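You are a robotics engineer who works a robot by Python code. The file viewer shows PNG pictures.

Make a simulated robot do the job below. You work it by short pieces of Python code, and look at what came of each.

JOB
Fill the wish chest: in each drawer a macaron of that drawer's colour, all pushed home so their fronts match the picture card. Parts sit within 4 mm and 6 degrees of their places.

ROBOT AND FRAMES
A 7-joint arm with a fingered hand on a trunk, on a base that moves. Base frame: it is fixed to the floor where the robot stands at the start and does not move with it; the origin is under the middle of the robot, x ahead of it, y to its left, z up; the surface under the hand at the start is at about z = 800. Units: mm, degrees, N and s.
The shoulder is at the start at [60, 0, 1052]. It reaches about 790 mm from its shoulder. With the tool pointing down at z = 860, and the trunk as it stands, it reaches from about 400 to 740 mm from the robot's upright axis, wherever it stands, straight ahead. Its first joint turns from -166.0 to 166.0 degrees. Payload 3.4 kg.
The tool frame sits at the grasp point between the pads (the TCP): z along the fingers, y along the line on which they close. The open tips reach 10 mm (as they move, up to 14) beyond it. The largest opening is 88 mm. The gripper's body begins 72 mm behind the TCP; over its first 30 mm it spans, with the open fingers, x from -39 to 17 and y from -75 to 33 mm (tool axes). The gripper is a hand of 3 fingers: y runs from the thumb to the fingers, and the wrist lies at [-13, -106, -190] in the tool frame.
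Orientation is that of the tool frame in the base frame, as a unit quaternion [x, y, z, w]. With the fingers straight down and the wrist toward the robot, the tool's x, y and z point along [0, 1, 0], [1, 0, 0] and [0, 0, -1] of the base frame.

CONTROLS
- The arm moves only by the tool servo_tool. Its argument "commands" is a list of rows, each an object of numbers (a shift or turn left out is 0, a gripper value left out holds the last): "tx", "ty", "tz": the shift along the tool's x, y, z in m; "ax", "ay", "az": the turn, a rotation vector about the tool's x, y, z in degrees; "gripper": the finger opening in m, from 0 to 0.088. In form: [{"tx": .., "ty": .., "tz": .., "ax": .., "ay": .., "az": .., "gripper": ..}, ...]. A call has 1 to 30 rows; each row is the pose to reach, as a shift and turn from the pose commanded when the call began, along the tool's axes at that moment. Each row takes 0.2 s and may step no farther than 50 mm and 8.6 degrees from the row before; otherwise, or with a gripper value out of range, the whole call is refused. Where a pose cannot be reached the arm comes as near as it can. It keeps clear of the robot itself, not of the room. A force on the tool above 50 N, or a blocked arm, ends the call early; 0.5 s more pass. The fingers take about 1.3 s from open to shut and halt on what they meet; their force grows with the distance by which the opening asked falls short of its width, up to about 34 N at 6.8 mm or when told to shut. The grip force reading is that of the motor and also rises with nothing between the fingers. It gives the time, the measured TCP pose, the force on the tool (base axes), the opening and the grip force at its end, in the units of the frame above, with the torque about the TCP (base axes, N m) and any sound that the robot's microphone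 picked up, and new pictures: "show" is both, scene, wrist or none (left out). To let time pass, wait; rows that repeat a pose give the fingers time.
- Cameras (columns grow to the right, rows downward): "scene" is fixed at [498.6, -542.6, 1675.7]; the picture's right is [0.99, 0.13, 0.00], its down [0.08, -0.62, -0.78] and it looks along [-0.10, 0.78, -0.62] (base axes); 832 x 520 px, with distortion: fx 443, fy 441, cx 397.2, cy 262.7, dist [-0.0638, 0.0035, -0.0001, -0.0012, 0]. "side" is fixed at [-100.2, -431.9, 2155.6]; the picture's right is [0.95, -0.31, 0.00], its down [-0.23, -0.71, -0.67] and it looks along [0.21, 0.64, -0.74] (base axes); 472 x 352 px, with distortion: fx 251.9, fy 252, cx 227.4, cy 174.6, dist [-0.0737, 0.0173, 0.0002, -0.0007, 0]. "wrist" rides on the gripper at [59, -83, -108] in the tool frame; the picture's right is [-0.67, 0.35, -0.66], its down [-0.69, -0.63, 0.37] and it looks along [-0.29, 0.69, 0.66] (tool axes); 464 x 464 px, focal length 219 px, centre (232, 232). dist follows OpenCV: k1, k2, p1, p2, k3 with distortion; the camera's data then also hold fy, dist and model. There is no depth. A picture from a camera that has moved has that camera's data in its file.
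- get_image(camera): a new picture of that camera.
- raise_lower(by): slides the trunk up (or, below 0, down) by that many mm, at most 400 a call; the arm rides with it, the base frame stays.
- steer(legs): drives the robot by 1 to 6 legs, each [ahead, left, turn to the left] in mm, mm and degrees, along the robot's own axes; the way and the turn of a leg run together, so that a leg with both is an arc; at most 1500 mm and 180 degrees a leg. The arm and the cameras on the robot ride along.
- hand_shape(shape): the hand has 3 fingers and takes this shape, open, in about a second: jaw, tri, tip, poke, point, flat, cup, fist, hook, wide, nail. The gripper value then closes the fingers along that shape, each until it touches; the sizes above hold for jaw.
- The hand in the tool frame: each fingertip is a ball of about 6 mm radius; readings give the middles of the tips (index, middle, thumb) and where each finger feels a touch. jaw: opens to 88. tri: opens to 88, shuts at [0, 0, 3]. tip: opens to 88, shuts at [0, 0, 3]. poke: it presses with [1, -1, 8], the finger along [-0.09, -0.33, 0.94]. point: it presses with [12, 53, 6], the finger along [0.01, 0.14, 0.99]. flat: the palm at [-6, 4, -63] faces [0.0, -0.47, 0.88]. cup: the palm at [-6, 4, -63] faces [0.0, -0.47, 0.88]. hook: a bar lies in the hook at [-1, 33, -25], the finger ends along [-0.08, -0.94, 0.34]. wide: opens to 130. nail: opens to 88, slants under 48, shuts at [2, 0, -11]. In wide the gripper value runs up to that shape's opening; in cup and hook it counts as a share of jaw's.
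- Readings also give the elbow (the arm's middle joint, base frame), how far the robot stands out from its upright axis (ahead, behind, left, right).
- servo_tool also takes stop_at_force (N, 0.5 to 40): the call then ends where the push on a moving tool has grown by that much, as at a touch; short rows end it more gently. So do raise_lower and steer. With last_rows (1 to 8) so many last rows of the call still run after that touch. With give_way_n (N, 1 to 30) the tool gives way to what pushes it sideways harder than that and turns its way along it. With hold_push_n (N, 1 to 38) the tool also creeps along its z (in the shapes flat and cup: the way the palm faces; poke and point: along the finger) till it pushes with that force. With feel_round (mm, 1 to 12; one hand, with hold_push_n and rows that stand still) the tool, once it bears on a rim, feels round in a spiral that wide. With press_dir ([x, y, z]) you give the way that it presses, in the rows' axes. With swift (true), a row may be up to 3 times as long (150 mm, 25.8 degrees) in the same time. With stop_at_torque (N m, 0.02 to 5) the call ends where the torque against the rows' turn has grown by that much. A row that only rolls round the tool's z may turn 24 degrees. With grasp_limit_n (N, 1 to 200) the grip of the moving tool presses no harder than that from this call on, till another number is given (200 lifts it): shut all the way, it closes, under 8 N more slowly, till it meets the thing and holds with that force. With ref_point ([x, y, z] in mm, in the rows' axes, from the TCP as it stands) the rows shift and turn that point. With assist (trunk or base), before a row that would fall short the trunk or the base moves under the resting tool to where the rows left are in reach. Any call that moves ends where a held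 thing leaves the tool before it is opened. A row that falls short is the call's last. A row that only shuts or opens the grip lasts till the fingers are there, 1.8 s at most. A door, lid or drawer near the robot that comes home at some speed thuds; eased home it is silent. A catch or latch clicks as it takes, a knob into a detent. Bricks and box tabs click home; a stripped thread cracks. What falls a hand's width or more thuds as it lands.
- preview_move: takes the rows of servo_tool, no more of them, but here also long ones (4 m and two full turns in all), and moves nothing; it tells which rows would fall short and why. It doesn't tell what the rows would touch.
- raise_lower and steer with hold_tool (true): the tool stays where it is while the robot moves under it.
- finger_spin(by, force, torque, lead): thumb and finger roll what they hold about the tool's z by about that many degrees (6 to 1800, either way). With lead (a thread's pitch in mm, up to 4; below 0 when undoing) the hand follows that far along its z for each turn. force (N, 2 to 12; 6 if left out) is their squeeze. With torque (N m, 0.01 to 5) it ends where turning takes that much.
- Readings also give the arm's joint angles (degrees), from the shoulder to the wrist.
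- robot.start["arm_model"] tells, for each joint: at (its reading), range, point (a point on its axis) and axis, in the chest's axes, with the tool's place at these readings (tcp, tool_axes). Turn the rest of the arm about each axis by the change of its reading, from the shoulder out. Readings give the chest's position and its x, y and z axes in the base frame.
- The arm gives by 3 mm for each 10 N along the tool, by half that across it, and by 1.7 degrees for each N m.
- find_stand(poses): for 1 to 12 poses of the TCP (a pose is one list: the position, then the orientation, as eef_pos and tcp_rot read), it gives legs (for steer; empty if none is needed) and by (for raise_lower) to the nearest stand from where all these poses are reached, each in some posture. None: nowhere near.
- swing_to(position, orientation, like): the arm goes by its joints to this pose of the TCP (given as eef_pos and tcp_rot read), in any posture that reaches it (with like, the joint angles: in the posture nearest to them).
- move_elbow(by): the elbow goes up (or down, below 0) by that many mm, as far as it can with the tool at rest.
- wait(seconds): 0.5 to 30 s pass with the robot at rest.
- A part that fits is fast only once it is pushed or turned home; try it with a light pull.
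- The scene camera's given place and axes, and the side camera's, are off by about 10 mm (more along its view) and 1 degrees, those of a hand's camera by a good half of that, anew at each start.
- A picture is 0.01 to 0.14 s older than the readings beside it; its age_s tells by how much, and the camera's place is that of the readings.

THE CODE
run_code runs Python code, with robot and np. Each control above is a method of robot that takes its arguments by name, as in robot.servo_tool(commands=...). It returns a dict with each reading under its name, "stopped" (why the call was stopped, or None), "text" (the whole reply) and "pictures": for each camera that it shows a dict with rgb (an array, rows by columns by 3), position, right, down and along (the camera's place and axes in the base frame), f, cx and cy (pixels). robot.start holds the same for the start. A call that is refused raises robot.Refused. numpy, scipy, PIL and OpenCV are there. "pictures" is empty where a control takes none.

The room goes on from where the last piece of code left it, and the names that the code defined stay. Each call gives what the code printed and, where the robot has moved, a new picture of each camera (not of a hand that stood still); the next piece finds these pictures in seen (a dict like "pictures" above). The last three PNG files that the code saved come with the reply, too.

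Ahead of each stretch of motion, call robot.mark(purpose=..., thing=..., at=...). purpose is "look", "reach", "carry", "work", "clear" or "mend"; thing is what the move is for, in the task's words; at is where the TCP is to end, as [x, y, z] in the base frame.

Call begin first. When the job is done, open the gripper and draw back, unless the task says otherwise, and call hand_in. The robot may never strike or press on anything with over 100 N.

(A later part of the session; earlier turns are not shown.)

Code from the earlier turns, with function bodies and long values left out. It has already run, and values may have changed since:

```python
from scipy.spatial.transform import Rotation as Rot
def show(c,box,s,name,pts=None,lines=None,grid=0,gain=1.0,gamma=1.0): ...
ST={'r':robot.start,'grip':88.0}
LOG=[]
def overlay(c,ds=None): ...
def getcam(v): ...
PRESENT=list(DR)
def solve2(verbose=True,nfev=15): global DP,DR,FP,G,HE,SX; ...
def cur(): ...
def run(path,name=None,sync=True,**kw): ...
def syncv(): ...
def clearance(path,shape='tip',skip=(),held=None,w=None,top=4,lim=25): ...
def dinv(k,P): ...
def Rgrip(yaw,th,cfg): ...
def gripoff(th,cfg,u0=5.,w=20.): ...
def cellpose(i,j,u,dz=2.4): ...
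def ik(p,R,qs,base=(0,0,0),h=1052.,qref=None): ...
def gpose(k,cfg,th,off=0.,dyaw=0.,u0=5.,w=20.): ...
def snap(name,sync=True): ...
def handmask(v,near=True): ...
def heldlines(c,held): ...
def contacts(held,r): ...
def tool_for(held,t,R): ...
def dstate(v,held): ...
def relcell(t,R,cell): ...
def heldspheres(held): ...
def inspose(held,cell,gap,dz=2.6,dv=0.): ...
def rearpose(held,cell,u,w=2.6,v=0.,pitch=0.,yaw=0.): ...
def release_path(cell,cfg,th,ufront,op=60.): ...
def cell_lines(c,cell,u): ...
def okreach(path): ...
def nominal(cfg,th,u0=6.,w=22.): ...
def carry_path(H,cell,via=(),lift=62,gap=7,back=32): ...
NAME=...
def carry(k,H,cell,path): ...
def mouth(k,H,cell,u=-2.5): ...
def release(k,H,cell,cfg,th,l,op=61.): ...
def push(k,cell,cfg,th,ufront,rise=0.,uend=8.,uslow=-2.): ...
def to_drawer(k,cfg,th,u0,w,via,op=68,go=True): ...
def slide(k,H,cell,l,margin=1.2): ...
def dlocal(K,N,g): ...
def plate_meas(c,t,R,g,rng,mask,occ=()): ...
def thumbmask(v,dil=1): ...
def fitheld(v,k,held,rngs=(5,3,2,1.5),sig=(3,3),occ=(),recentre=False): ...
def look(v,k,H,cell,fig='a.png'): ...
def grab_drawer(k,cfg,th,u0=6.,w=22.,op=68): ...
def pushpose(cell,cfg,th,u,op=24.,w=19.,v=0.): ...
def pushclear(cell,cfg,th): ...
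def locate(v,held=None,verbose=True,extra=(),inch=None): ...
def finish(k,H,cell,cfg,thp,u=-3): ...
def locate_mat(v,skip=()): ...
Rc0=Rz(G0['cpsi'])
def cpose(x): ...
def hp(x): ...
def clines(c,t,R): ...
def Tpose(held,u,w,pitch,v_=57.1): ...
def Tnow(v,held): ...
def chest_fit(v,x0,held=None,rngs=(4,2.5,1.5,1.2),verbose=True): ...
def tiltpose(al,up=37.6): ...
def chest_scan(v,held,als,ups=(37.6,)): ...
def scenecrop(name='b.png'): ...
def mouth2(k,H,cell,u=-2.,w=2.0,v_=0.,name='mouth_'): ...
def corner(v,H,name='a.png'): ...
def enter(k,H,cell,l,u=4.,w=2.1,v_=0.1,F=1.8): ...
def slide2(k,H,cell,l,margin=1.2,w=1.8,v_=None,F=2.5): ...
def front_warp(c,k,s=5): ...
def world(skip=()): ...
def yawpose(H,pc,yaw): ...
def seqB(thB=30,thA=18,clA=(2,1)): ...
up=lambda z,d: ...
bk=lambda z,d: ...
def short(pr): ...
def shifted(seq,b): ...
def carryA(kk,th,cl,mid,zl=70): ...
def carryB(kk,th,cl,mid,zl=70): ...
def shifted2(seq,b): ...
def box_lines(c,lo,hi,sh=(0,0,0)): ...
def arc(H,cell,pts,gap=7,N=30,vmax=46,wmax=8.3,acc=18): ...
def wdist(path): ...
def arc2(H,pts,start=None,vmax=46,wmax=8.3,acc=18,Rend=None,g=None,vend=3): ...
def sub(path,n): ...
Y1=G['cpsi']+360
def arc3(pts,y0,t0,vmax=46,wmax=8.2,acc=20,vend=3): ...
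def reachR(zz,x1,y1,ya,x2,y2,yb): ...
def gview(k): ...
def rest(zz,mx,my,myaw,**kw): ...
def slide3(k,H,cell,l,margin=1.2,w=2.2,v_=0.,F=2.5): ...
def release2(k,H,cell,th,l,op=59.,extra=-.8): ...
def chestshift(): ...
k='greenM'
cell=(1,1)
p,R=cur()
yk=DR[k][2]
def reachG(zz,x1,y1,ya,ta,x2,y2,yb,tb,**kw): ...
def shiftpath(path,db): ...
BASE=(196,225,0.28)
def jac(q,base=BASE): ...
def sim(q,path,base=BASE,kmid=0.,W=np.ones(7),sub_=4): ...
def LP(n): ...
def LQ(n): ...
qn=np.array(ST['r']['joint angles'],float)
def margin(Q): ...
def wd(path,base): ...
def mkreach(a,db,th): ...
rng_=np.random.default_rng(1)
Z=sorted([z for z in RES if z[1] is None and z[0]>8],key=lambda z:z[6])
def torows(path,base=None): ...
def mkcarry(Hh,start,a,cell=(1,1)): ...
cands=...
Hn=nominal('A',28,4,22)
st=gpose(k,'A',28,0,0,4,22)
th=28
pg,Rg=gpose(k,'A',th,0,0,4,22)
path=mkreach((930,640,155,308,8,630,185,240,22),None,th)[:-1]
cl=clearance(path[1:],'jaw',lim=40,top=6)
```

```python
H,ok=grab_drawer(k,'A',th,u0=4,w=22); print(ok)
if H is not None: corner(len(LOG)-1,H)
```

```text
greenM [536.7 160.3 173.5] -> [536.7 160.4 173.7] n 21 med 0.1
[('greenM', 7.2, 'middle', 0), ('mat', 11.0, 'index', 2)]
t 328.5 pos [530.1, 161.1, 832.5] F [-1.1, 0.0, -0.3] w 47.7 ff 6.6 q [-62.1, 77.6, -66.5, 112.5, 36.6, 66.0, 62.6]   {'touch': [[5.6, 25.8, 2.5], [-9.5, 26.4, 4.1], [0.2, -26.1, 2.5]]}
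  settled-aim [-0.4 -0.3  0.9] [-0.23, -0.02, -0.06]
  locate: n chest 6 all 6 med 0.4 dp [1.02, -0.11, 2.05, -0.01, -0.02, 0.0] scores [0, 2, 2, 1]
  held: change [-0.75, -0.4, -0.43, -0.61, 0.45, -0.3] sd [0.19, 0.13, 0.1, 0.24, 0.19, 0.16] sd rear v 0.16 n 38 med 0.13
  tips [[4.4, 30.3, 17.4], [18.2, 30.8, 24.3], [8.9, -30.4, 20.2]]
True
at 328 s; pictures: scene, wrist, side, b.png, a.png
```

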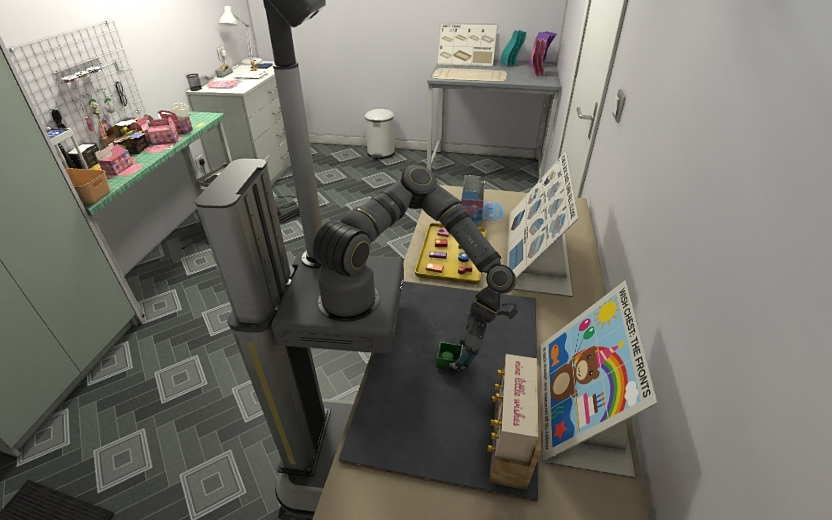

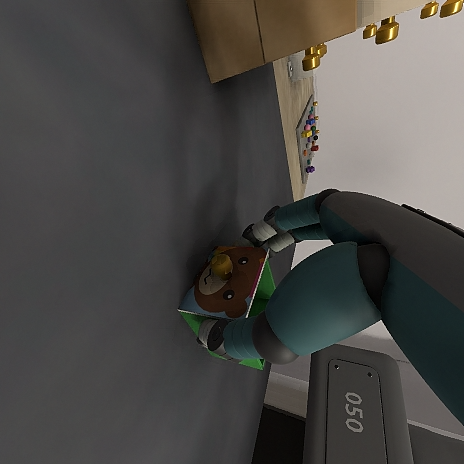

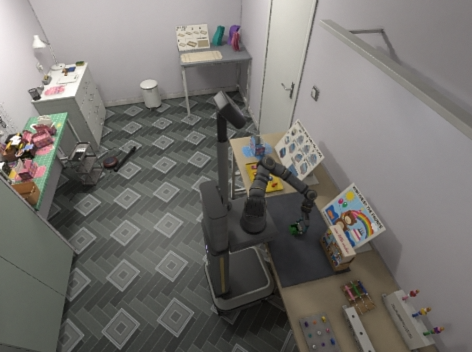

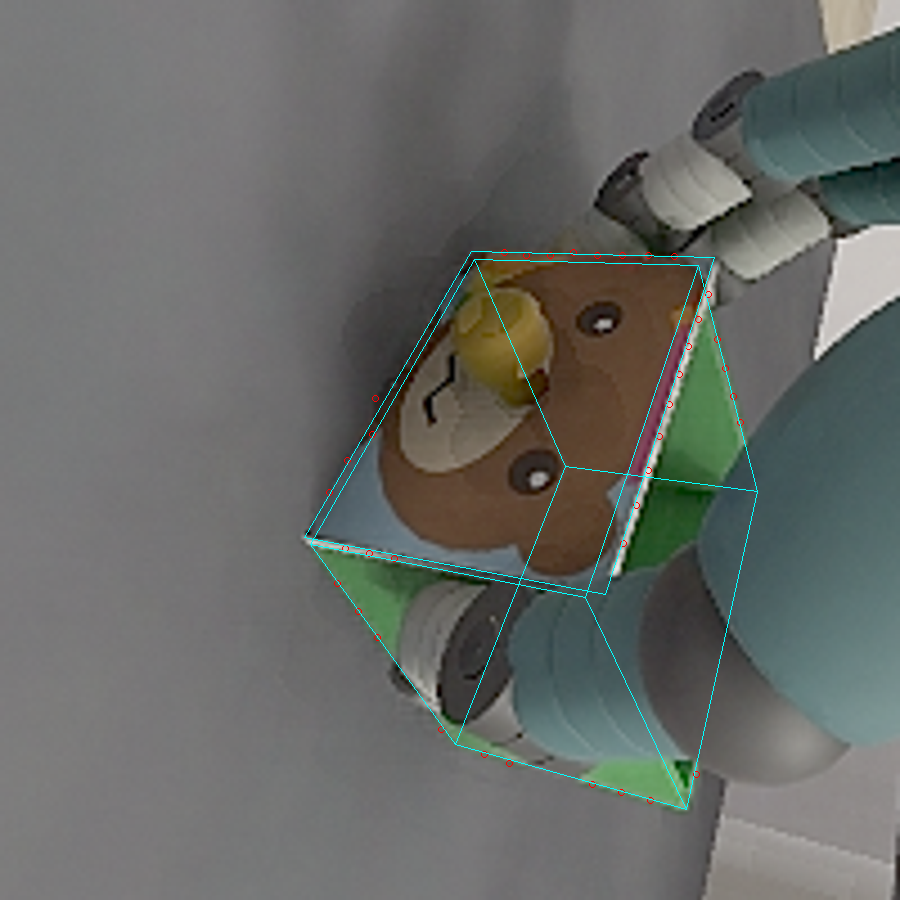

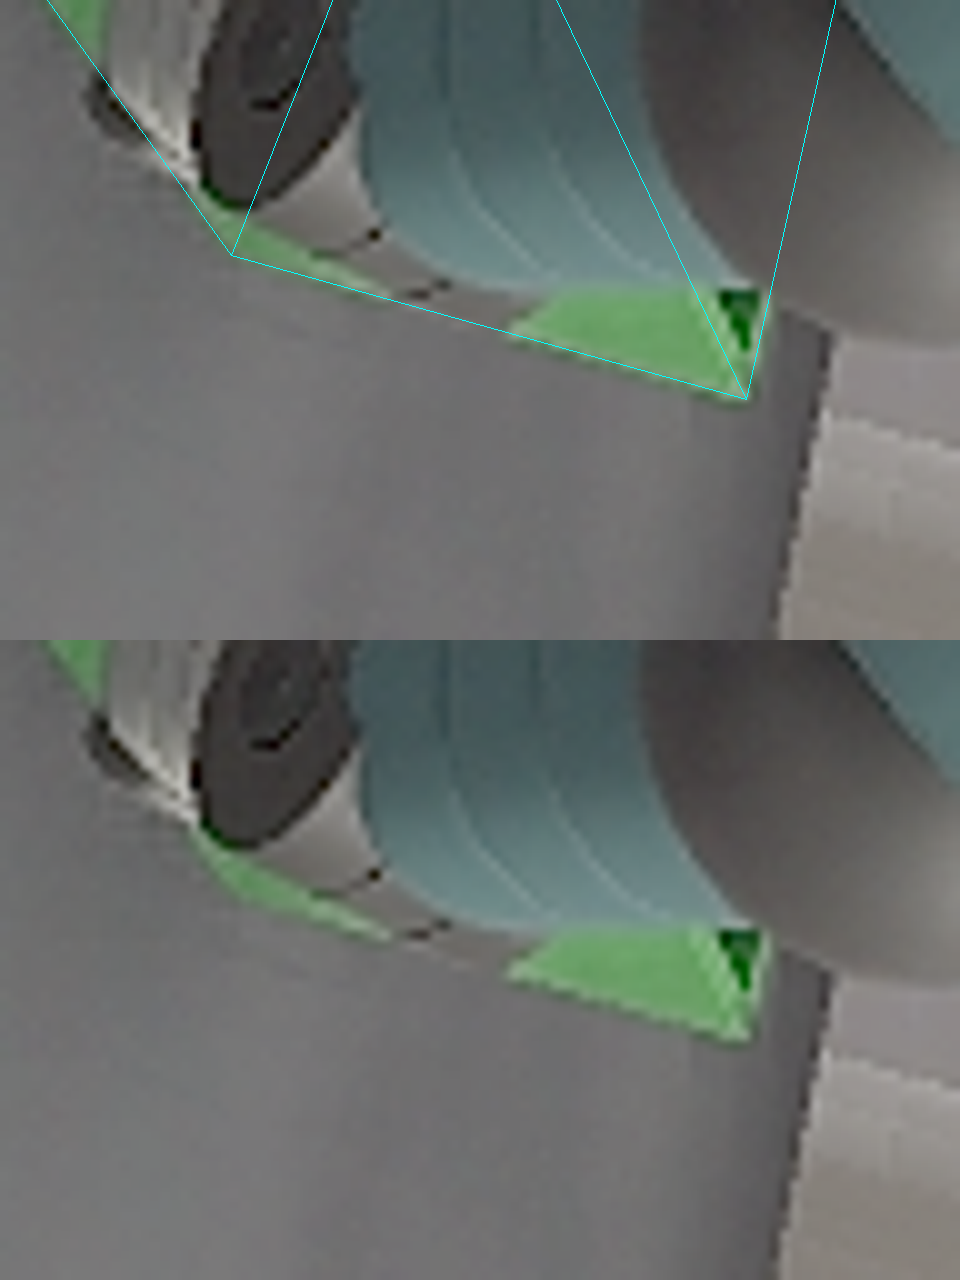

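```python
DP[len(LOG)-1]=np.zeros(6); syncv(); qn=np.array(ST['r']['joint angles'],float); st=cur()
ext=[rearpose(H,cell,31)+(0,),pushpose(cell,'A',34,-30)+(0,),pushpose(cell,'A',34,2)+(0,)]
for a in ((915,610,190,215,680,205,270,640,165,335),(915,595,180,215,660,190,270,630,160,335),(905,600,185,215,670,195,270,635,165,338),(915,585,175,215,645,180,270,620,155,338)):
    path=mkcarry(H,st,a); o=[]
    for t in range(6):
        a2=np.array(a,float)+rng_.normal(0,1,10)*[3,3,3,2,3,3,2,3,3,2]; Q=sim(qn+rng_.normal(0,.5,7),mkcarry(H,st,a2),sub_=2,kmid=rng_.choice([0,1])); mg=margin(Q); mg[3]+=10
        o.append((int(mg.min()),int(Q[-1,2]),int(Q[-1,5]),int(np.abs(np.diff(Q[:,:7],axis=0)).max())))
    cl=clearance(path[1:],'jaw',held=heldspheres(H),w=50,lim=60,top=5)
    print(a,len(path),int(wd(path,BASE)),o,[z[:2] for z in cl],short(robot.preview_move(commands=torows(sub(path,27)+ext)))[:100])
```

```text
(915, 610, 190, 215, 680, 205, 270, 640, 165, 335) 29 280 [(22, -41, -87, 18), (21, -43, -87, 17), (20, -42, -87, 19), (20, -45, -88, 16), (20, -44, -88, 16), (20, -44, -88, 16)] [('chest', 9.0), ('stand', 9.0), ('pinkL.knob', 17.6), ('purpN.knob', 22.0), ('pinkR.knob', 26.1)] every row is in reach
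(915, 595, 180, 215, 660, 190, 270, 630, 160, 335) 29 266 [(17, -47, -90, 17), (17, -47, -90, 16), (16, -48, -90, 15), (18, -46, -89, 15), (18, -47, -90, 15), (17, -47, -90, 17)] [('chest', 9.0), ('stand', 9.0), ('pinkL.knob', 17.6), ('purpN.knob', 22.0), ('pinkR.knob', 26.1)] every row is in reach
(905, 600, 185, 215, 670, 195, 270, 635, 165, 338) 30 275 [(19, -45, -89, 16), (20, -45, -89, 14), (19, -47, -90, 13), (19, -47, -90, 13), (19, -46, -89, 14), (19, -47, -90, 13)] [('chest', 9.0), ('stand', 9.0), ('pinkL.knob', 17.6), ('purpN.knob', 22.0), ('pinkR.knob', 26.0)] every row is in reach
(915, 585, 175, 215, 645, 180, 270, 620, 155, 338) 29 255 [(13, -51, -92, 17), (15, -49, -91, 16), (15, -50, -91, 17), (14, -49, -91, 15), (15, -49, -91, 14), (14, -50, -91, 15)] [('chest', 9.0), ('stand', 9.0), ('pinkL.knob', 17.6), ('purpN.knob', 22.0), ('pinkR.knob', 26.1)] every row is in reach
at 328 s; pictures: scene, wrist, side
```

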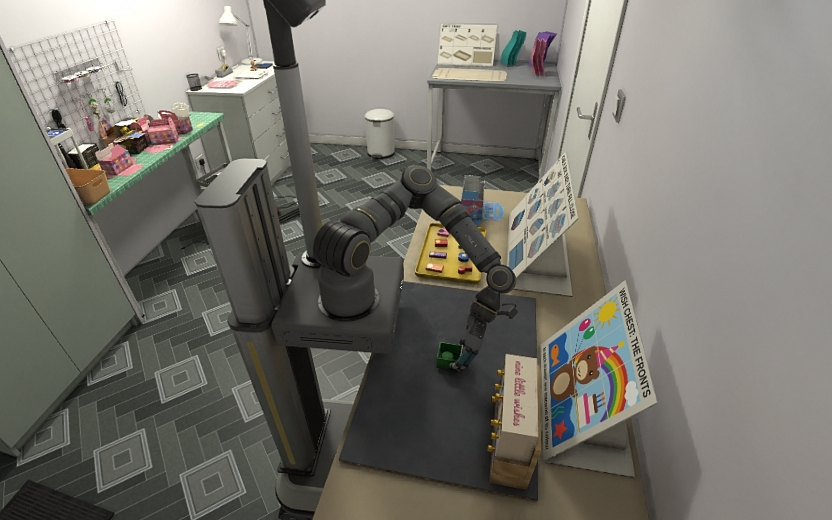

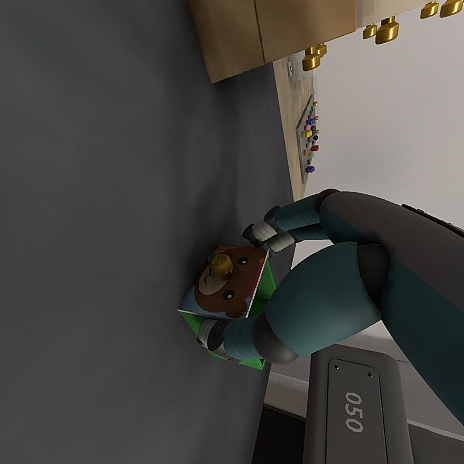

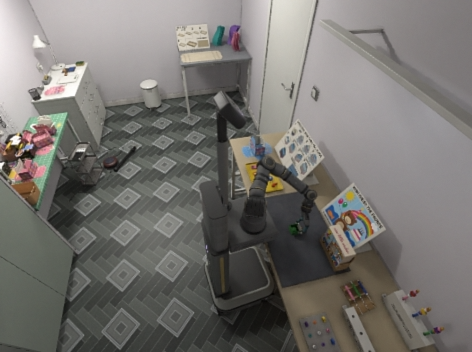

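```python
path=mkcarry(H,st,(912,608,188,215,678,203,270,640,166,336))
res=carry(k,H,cell,path) if len(path)<=30 else None
if res: H,l=res; corner(len(LOG)-1,H,'b.png'); print(ST['r']['elbow'])
```

```text
29 [('chest', 9.0, 'held', 27), ('stand', 9.0, 'held', 27), ('pinkL.knob', 17.6, 'held', 27), ('purpN.knob', 22.0, 'held', 27)]
t 335.0 pos [552.4, -34.2, 921.1] F [-0.6, -0.2, -0.3] w 46.6 ff 7.2 q [26.7, 42.4, -41.6, 102.0, -114.8, -87.3, -10.1]   {'touch': [[6.7, 24.9, 3.7], [-10.0, 25.1, 2.7], [0.2, -28.0, 1.7]]}
  settled-aim [ 0.8 -3.4 -2.4] [0.02, 0.04, -0.18]
  locate: n chest 17 all 17 med 0.07 dp [-0.52, 0.72, -0.05, -0.01, -0.01, -0.0] scores [15, 15, 15, 15, 15, 15]
  held: change [0.45, 1.02, 0.07, 0.25, 4.58, -1.31] sd [0.25, 0.16, 0.13, 0.21, 0.15, 0.17] sd rear v 0.16 n 32 med 0.09
  tips [[2.8, 28.6, 15.6], [16.8, 27.8, 24.9], [9.5, -31.6, 20.6]]
  rear-bottom centre in cell (u,v,w) [-9.76, -2.74, -2.52] front [-65.19, -1.3, 1.95] yaw,pitch,roll [-1.49, 4.61, 0.2]
[421.8, 116.7, 1269.7]
at 335 s; pictures: scene, wrist, side, a.png, b.png
```

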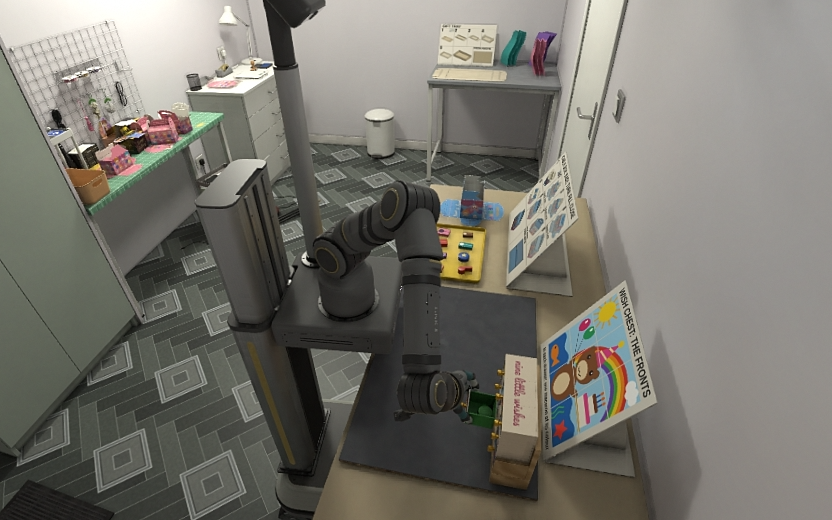

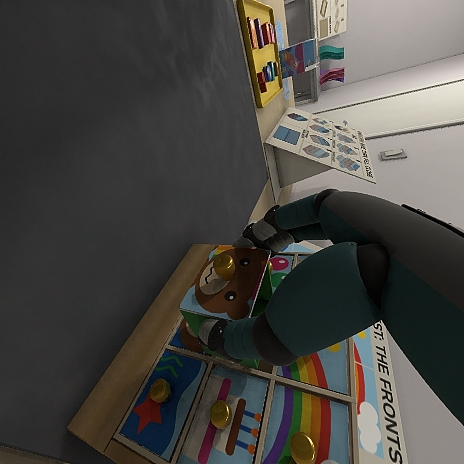

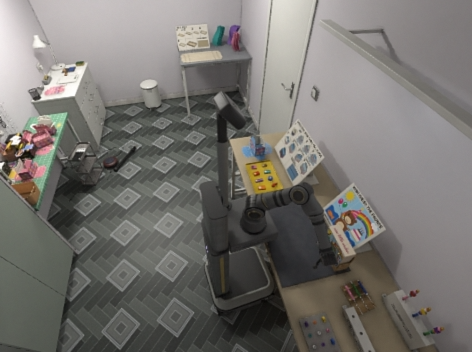

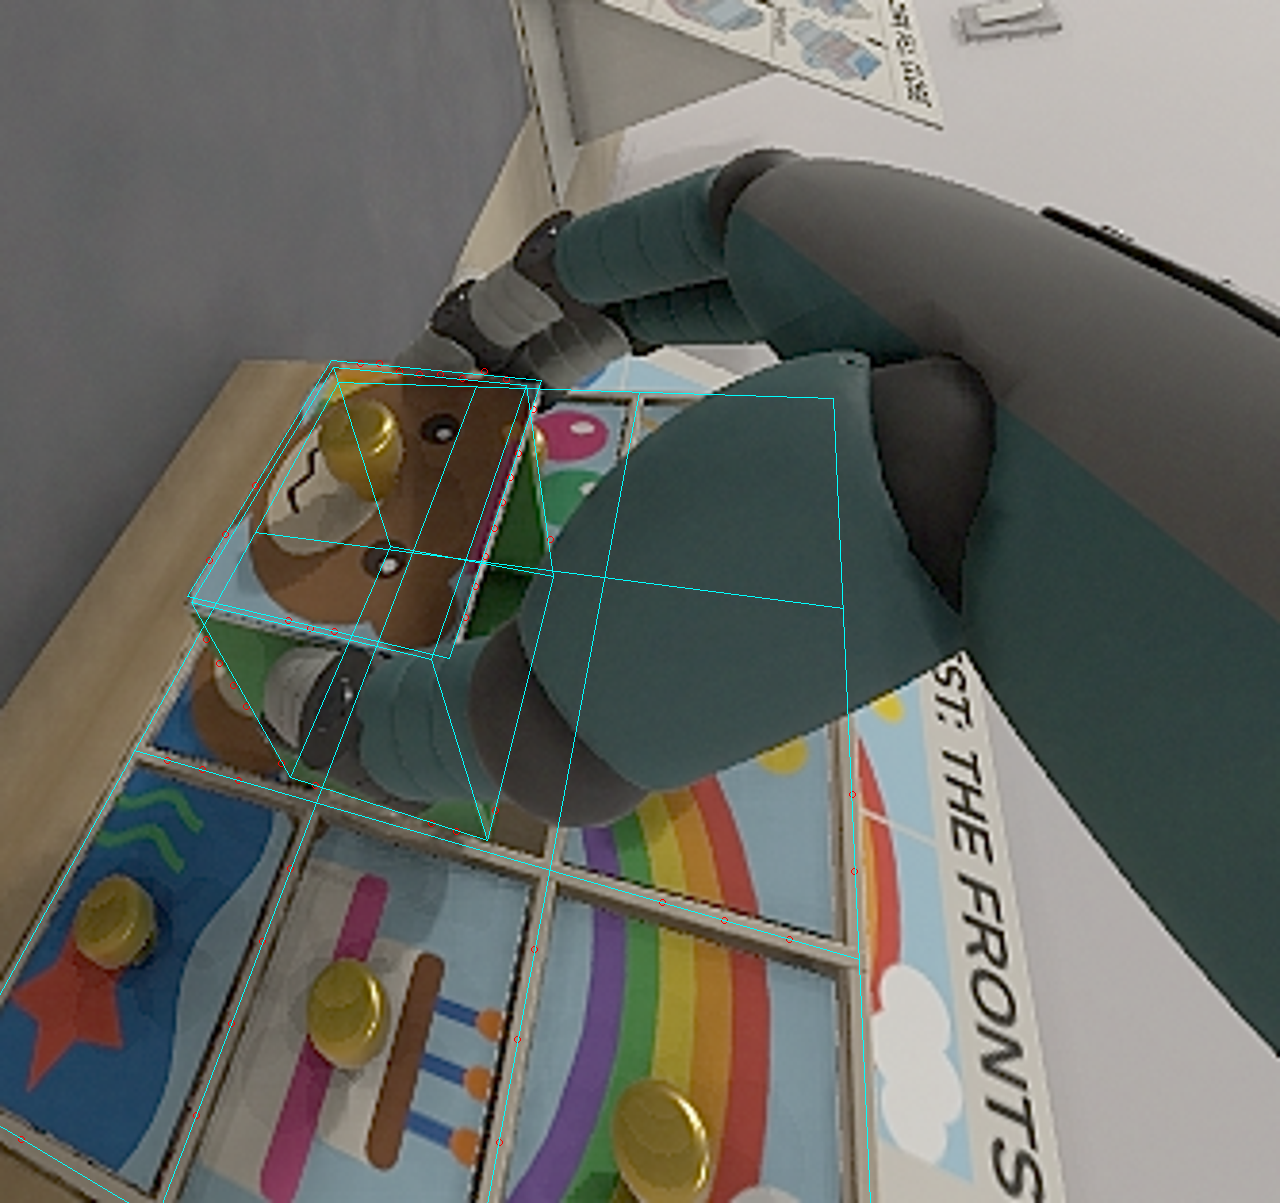

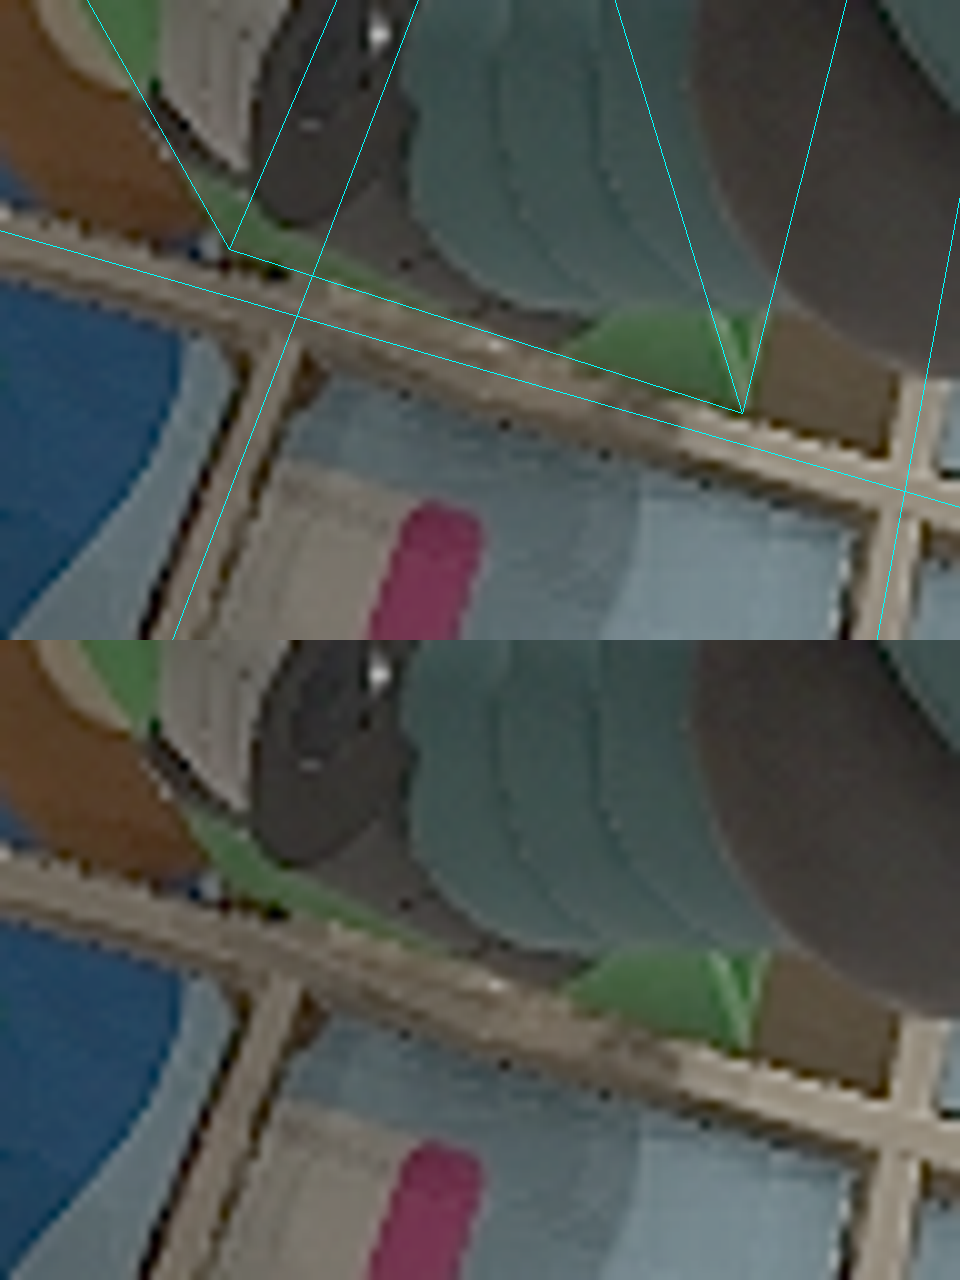

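```python
v=len(LOG)-1; H2=fitheld(v,k,H,rngs=(2,1.5,1.2),recentre=True); print(contacts(H2,LOG[v]['r']).round(1).tolist()); l2=relcell(*dstate(v,H2),cell)
H=H2
H,l=mouth2(k,H,cell,u=-3.5,w=2.2)
```

```text
held: change [0.42, 0.55, -0.16, 0.42, 0.06, 1.39] sd [0.26, 0.23, 0.14, 0.25, 0.26, 0.31] sd rear v 0.17 n 31 med 0.15
[[3.1, 29.5, 15.6], [17.0, 28.5, 24.8], [8.4, -30.8, 21.0]]
  rear-bottom centre in cell (u,v,w) [-9.38, -2.28, -2.75] front [-64.82, -2.19, 1.77] yaw,pitch,roll [-0.09, 4.67, 0.73]
t 336.6 pos [556.7, -31.0, 922.8] F [1.3, -0.8, -1.0] w 46.6 ff 7.3 q [27.2, 41.0, -40.8, 104.5, -112.5, -86.2, -14.5]   {'touch': [[5.8, 25.0, 3.0], [-10.5, 24.8, 3.1], [0.2, -27.2, 1.1]]}
  settled-aim [0.1 0.4 2.1] [0.26, 0.29, 0.14]
  locate: n chest 18 all 18 med 0.07 dp [-0.18, -0.08, -0.69, -0.04, 0.01, -0.0] scores [17, 17, 17, 17, 17, 17]
  held: change [-0.06, 0.69, -0.01, -0.9, 0.04, -2.52] sd [0.25, 0.17, 0.12, 0.23, 0.18, 0.28] sd rear v 0.31 n 30 med 0.09
  tips [[1.9, 28.6, 16.0], [15.9, 28.0, 25.3], [9.8, -31.5, 20.5]]
  rear-bottom centre in cell (u,v,w) [-3.81, -1.16, 3.28] front [-59.39, 1.15, 3.62] yaw,pitch,roll [-2.38, 0.35, -0.73]
at 337 s; pictures: scene, wrist, side, a.png
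```

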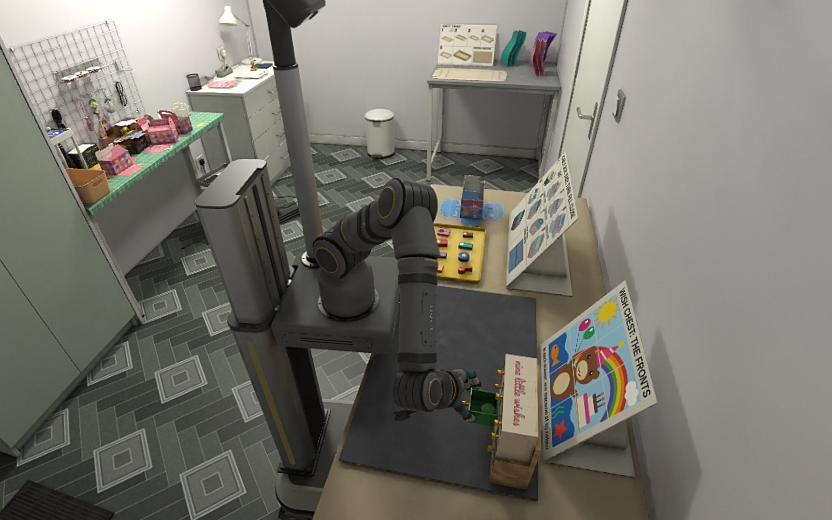

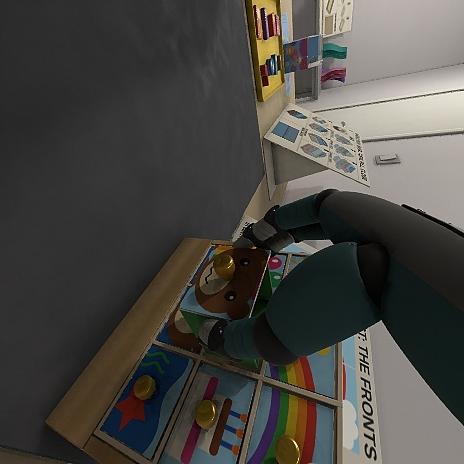

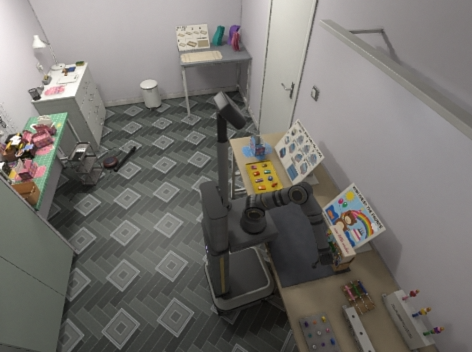

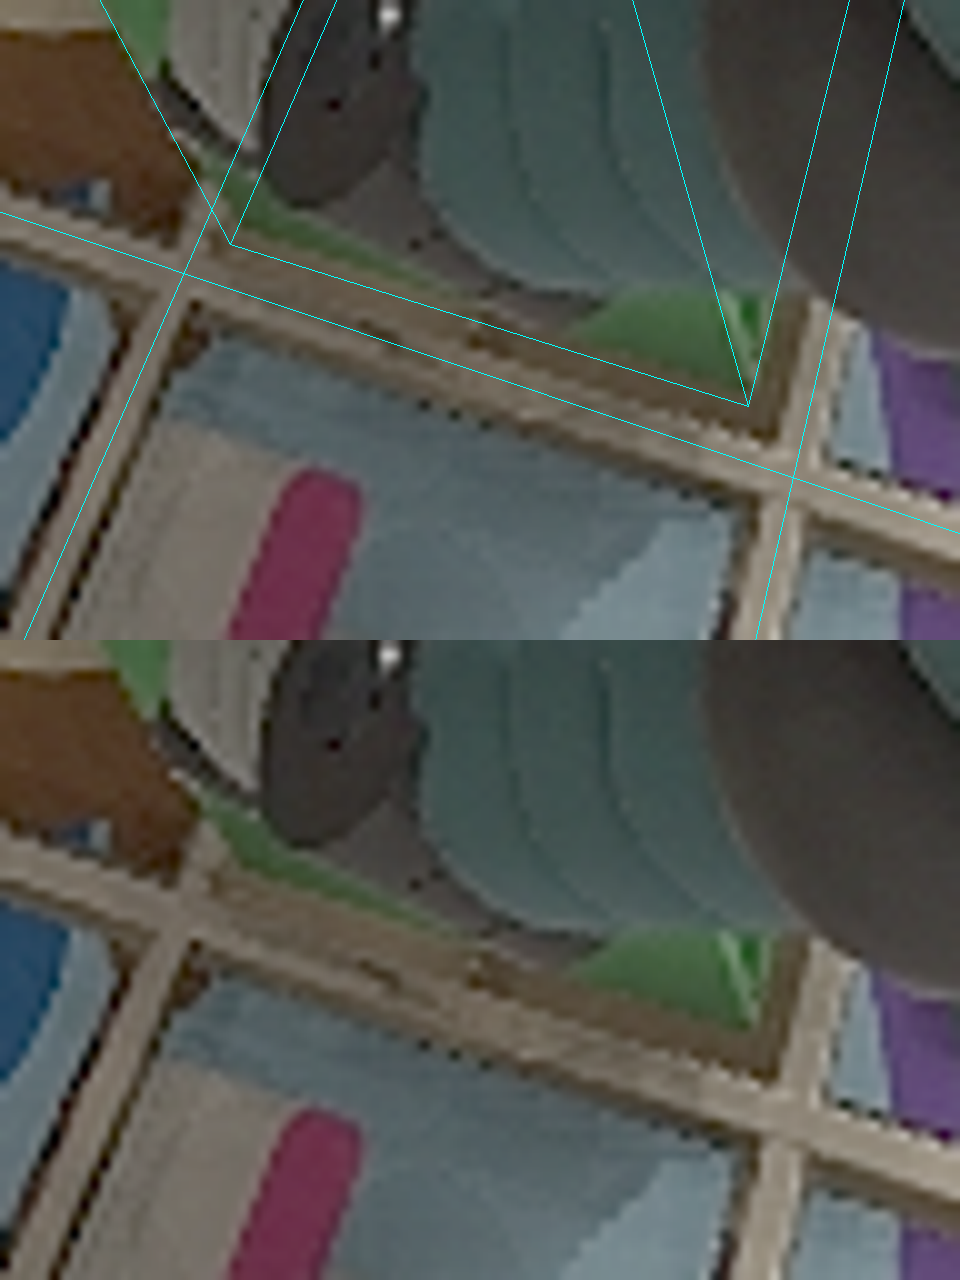

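```python
v=len(LOG)-1; l=relcell(*dstate(v,H2),cell); corner(v,H2); c=getcam(v); show(c,(160,225,300,385),7,'b.png',gamma=.55,lines=heldlines(c,H2))
```

```text
rear-bottom centre in cell (u,v,w) [-3.69, 0.47, 3.31] front [-59.32, 0.34, 3.62] yaw,pitch,roll [0.14, 0.32, 0.19]
at 337 s; pictures: a.png, b.png
```

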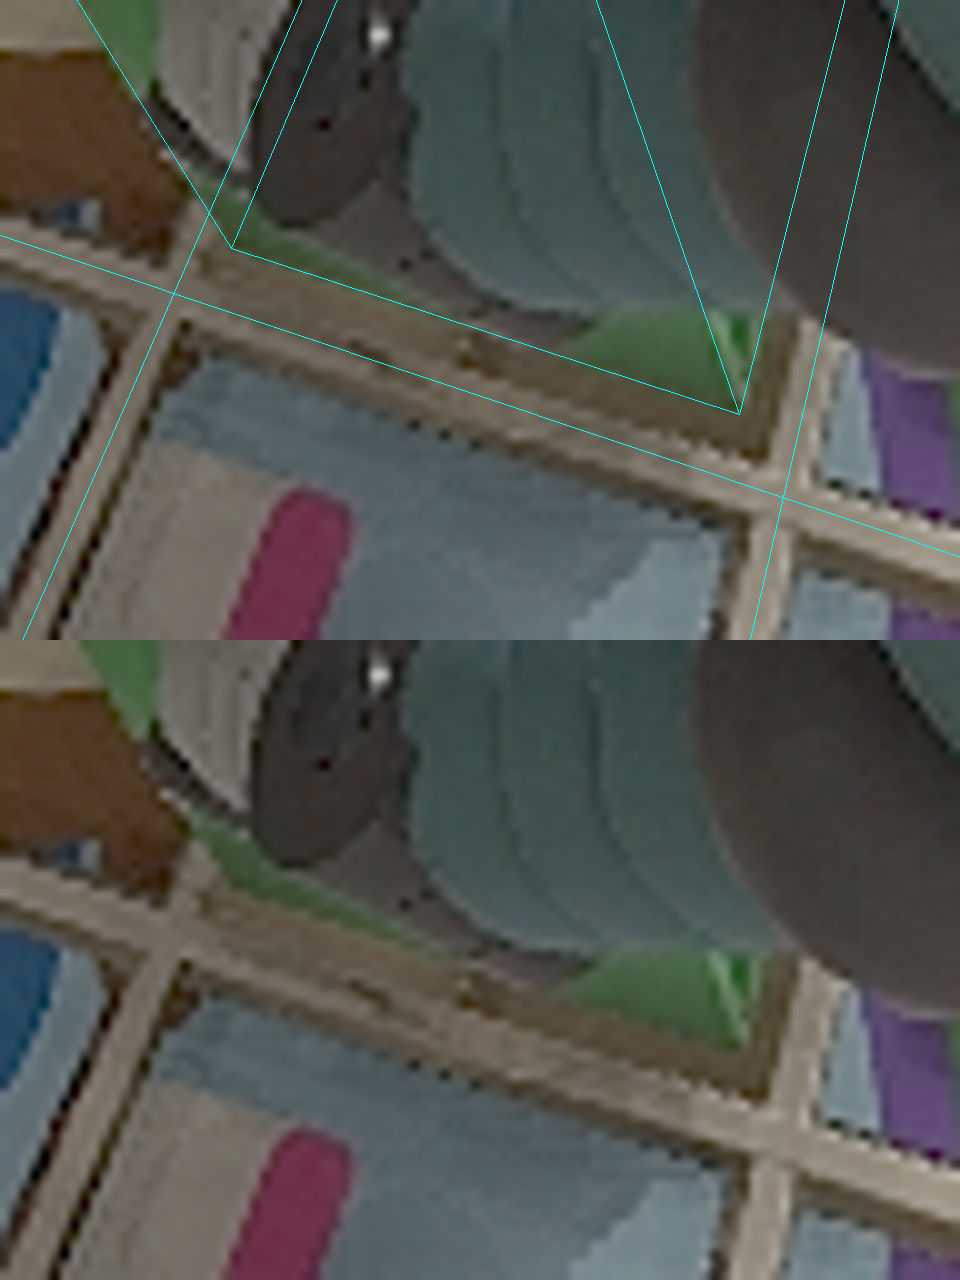

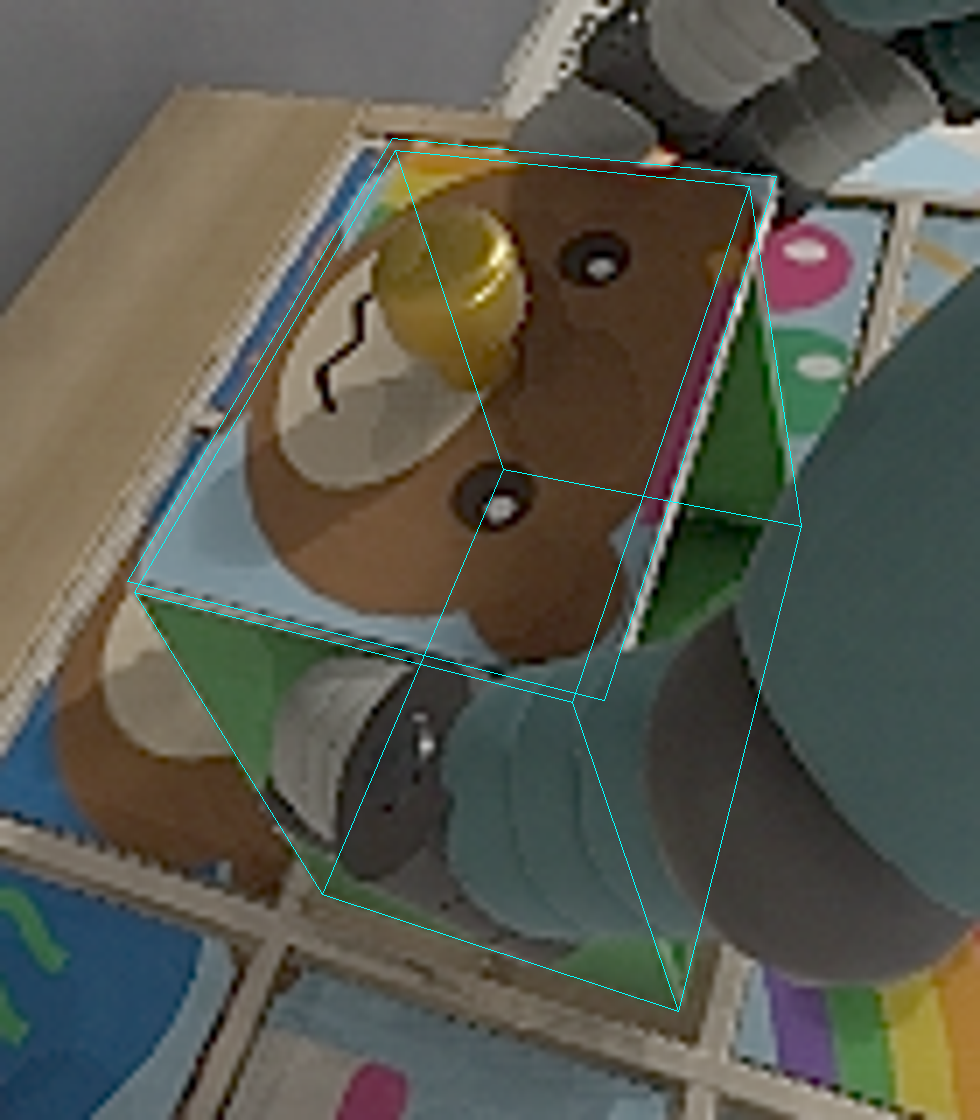

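```python
H=H2
r,l=slide3(k,H,cell,l,w=2.2,v_=-.1)
for th_ in (30,33,36,40): pushclear(cell,'A',th_)
```

```text
depth 31.4 9 [('chest', 2.5, 'middle', 8), ('greenN.knob', 6.1, 'middle', 8), ('purpR.knob', 11.2, 'thumb', 8), ('pinkR.knob', 11.8, 'middle', 8)]
t 339.4 pos [589.7, -36.0, 921.2] F [0.0, -0.4, -0.3] w 46.6 ff 6.5 q [25.7, 44.3, -39.9, 98.9, -109.0, -86.0, -11.1]   {'touch': [[4.4, 26.0, 2.5], [-10.2, 25.6, 2.9], [0.7, -25.9, 1.7]]}
  settled-aim [-1.   0.9 -1.4] [-0.26, -0.3, -0.08]
  locate: n chest 22 all 22 med 0.05 dp [0.44, -0.85, 1.15, 0.01, 0.02, 0.02] scores [20, 20, 20, 15, 13, 20]
  rear-bottom centre in cell (u,v,w) [30.97, -0.3, 1.92] front [-24.66, -0.24, 1.62] yaw,pitch,roll [-0.06, -0.31, -0.22]
(1, 1) A 30 {'chest:thumb': -1.0, 'chest:middle': -2.0, 'chest:index': 10.0, 'chest:body': 11.0, 'stand:thumb': 11.0, 'stand:middle': 14.0, 'stand:index': 14.0, 'greenN.knob:middle': 12.0, 'purpL.knob:thumb': 5.0, 'purpR.knob:thumb': 14.0}
(1, 1) A 33 {'chest:thumb': -1.0, 'chest:middle': -2.0, 'chest:index': 10.0, 'chest:body': 13.0, 'stand:thumb': 11.0, 'stand:middle': 14.0, 'stand:index': 14.0, 'greenN.knob:middle': 13.0, 'purpL.knob:thumb': 6.0, 'purpR.knob:thumb': 13.0}
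(1, 1) A 36 {'chest:thumb': -1.0, 'chest:middle': -2.0, 'chest:index': 9.0, 'stand:thumb': 10.0, 'stand:index': 13.0, 'greenN.knob:middle': 14.0, 'purpL.knob:thumb': 8.0, 'purpR.knob:thumb': 13.0}
(1, 1) A 40 {'chest:thumb': -0.0, 'chest:middle': -2.0, 'chest:index': 9.0, 'stand:thumb': 10.0, 'stand:index': 12.0, 'purpL.knob:thumb': 11.0, 'purpR.knob:thumb': 13.0}
at 339 s; pictures: scene, wrist, side, b.png
```

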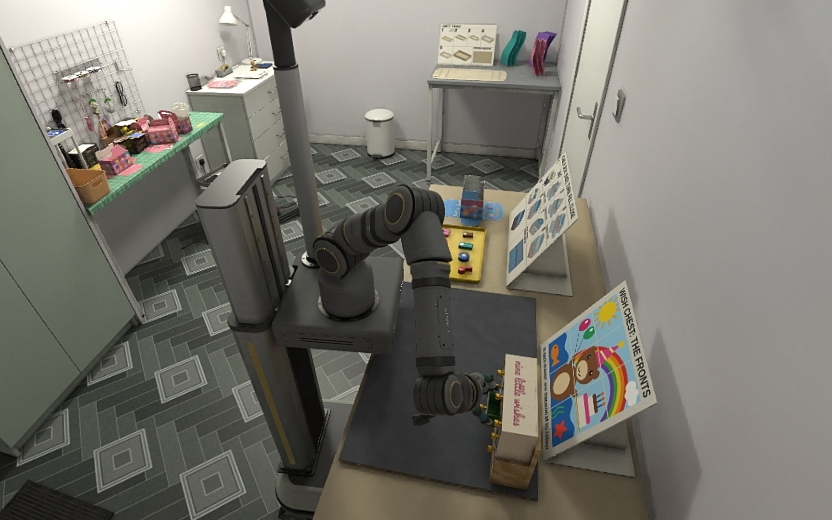

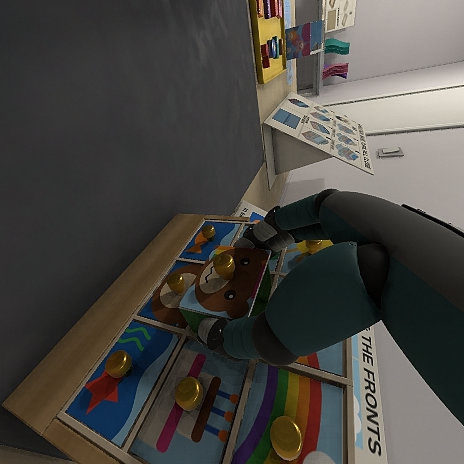

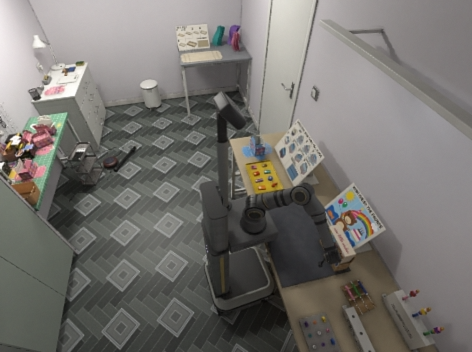

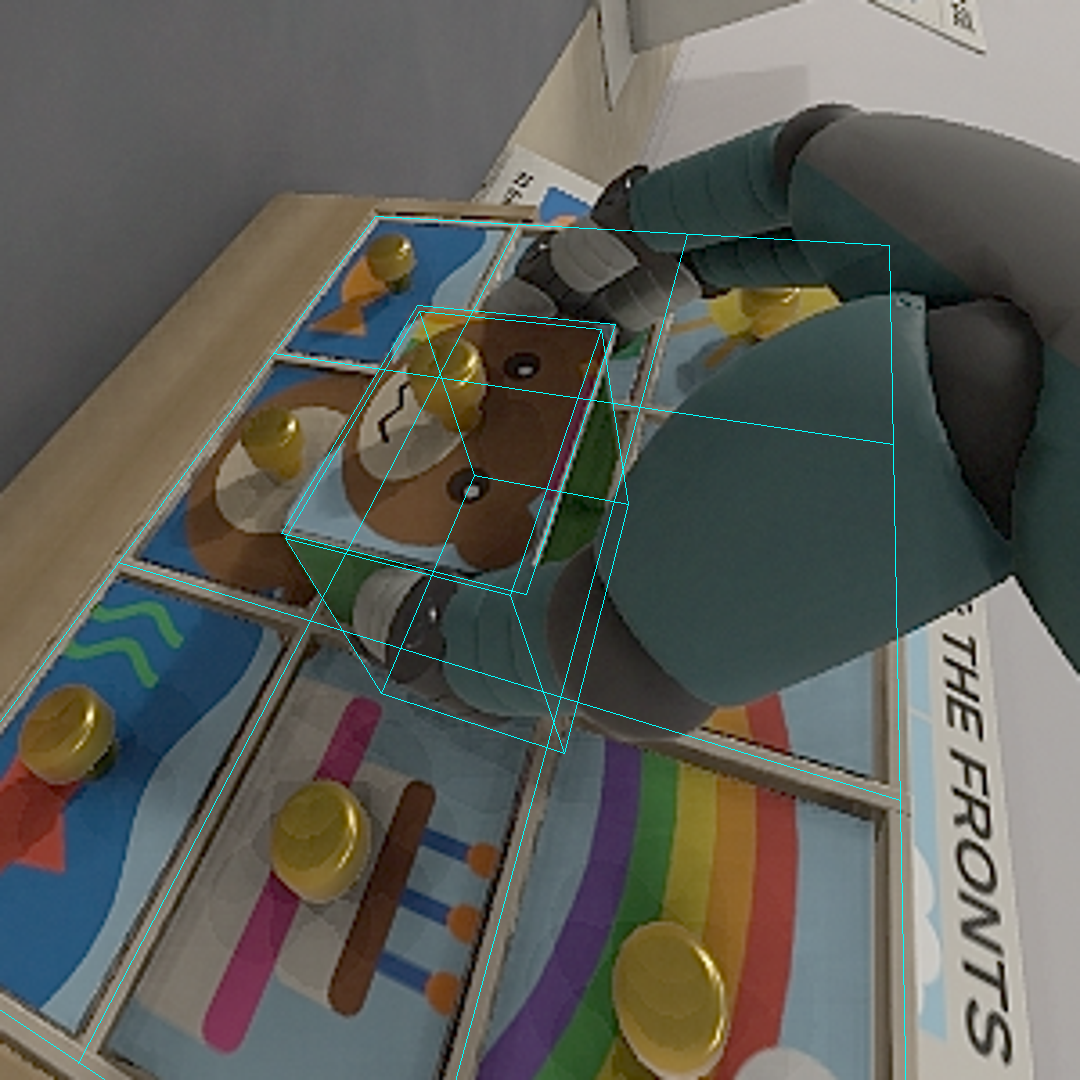

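```python
r=release2(k,H,cell,35,l,op=60.,extra=0.)
```

```text
shift -0.3 [('chest', 3.7, 'middle', 0), ('greenN.knob', 5.4, 'middle', 0), ('pinkR.knob', 6.2, 'middle', 0), ('purpR.knob', 7.3, 'thumb', 0)]
t 343.9 pos [563.2, -34.0, 914.9] F [0.0, 0.0, 0.1] w 25.2 ff 0.0 q [29.3, 46.8, -39.3, 96.9, -114.5, -92.0, -20.2]   {}
  settled-aim [ 0.3  1.  -1.5] [0.35, 0.12, 0.19]
  locate: n chest 20 all 20 med 0.06 dp [-0.15, -0.61, 0.09, -0.07, -0.01, -0.0] scores [18, 19, 18, 18, 19, 18]
at 344 s; pictures: scene, wrist, side, a.png
```

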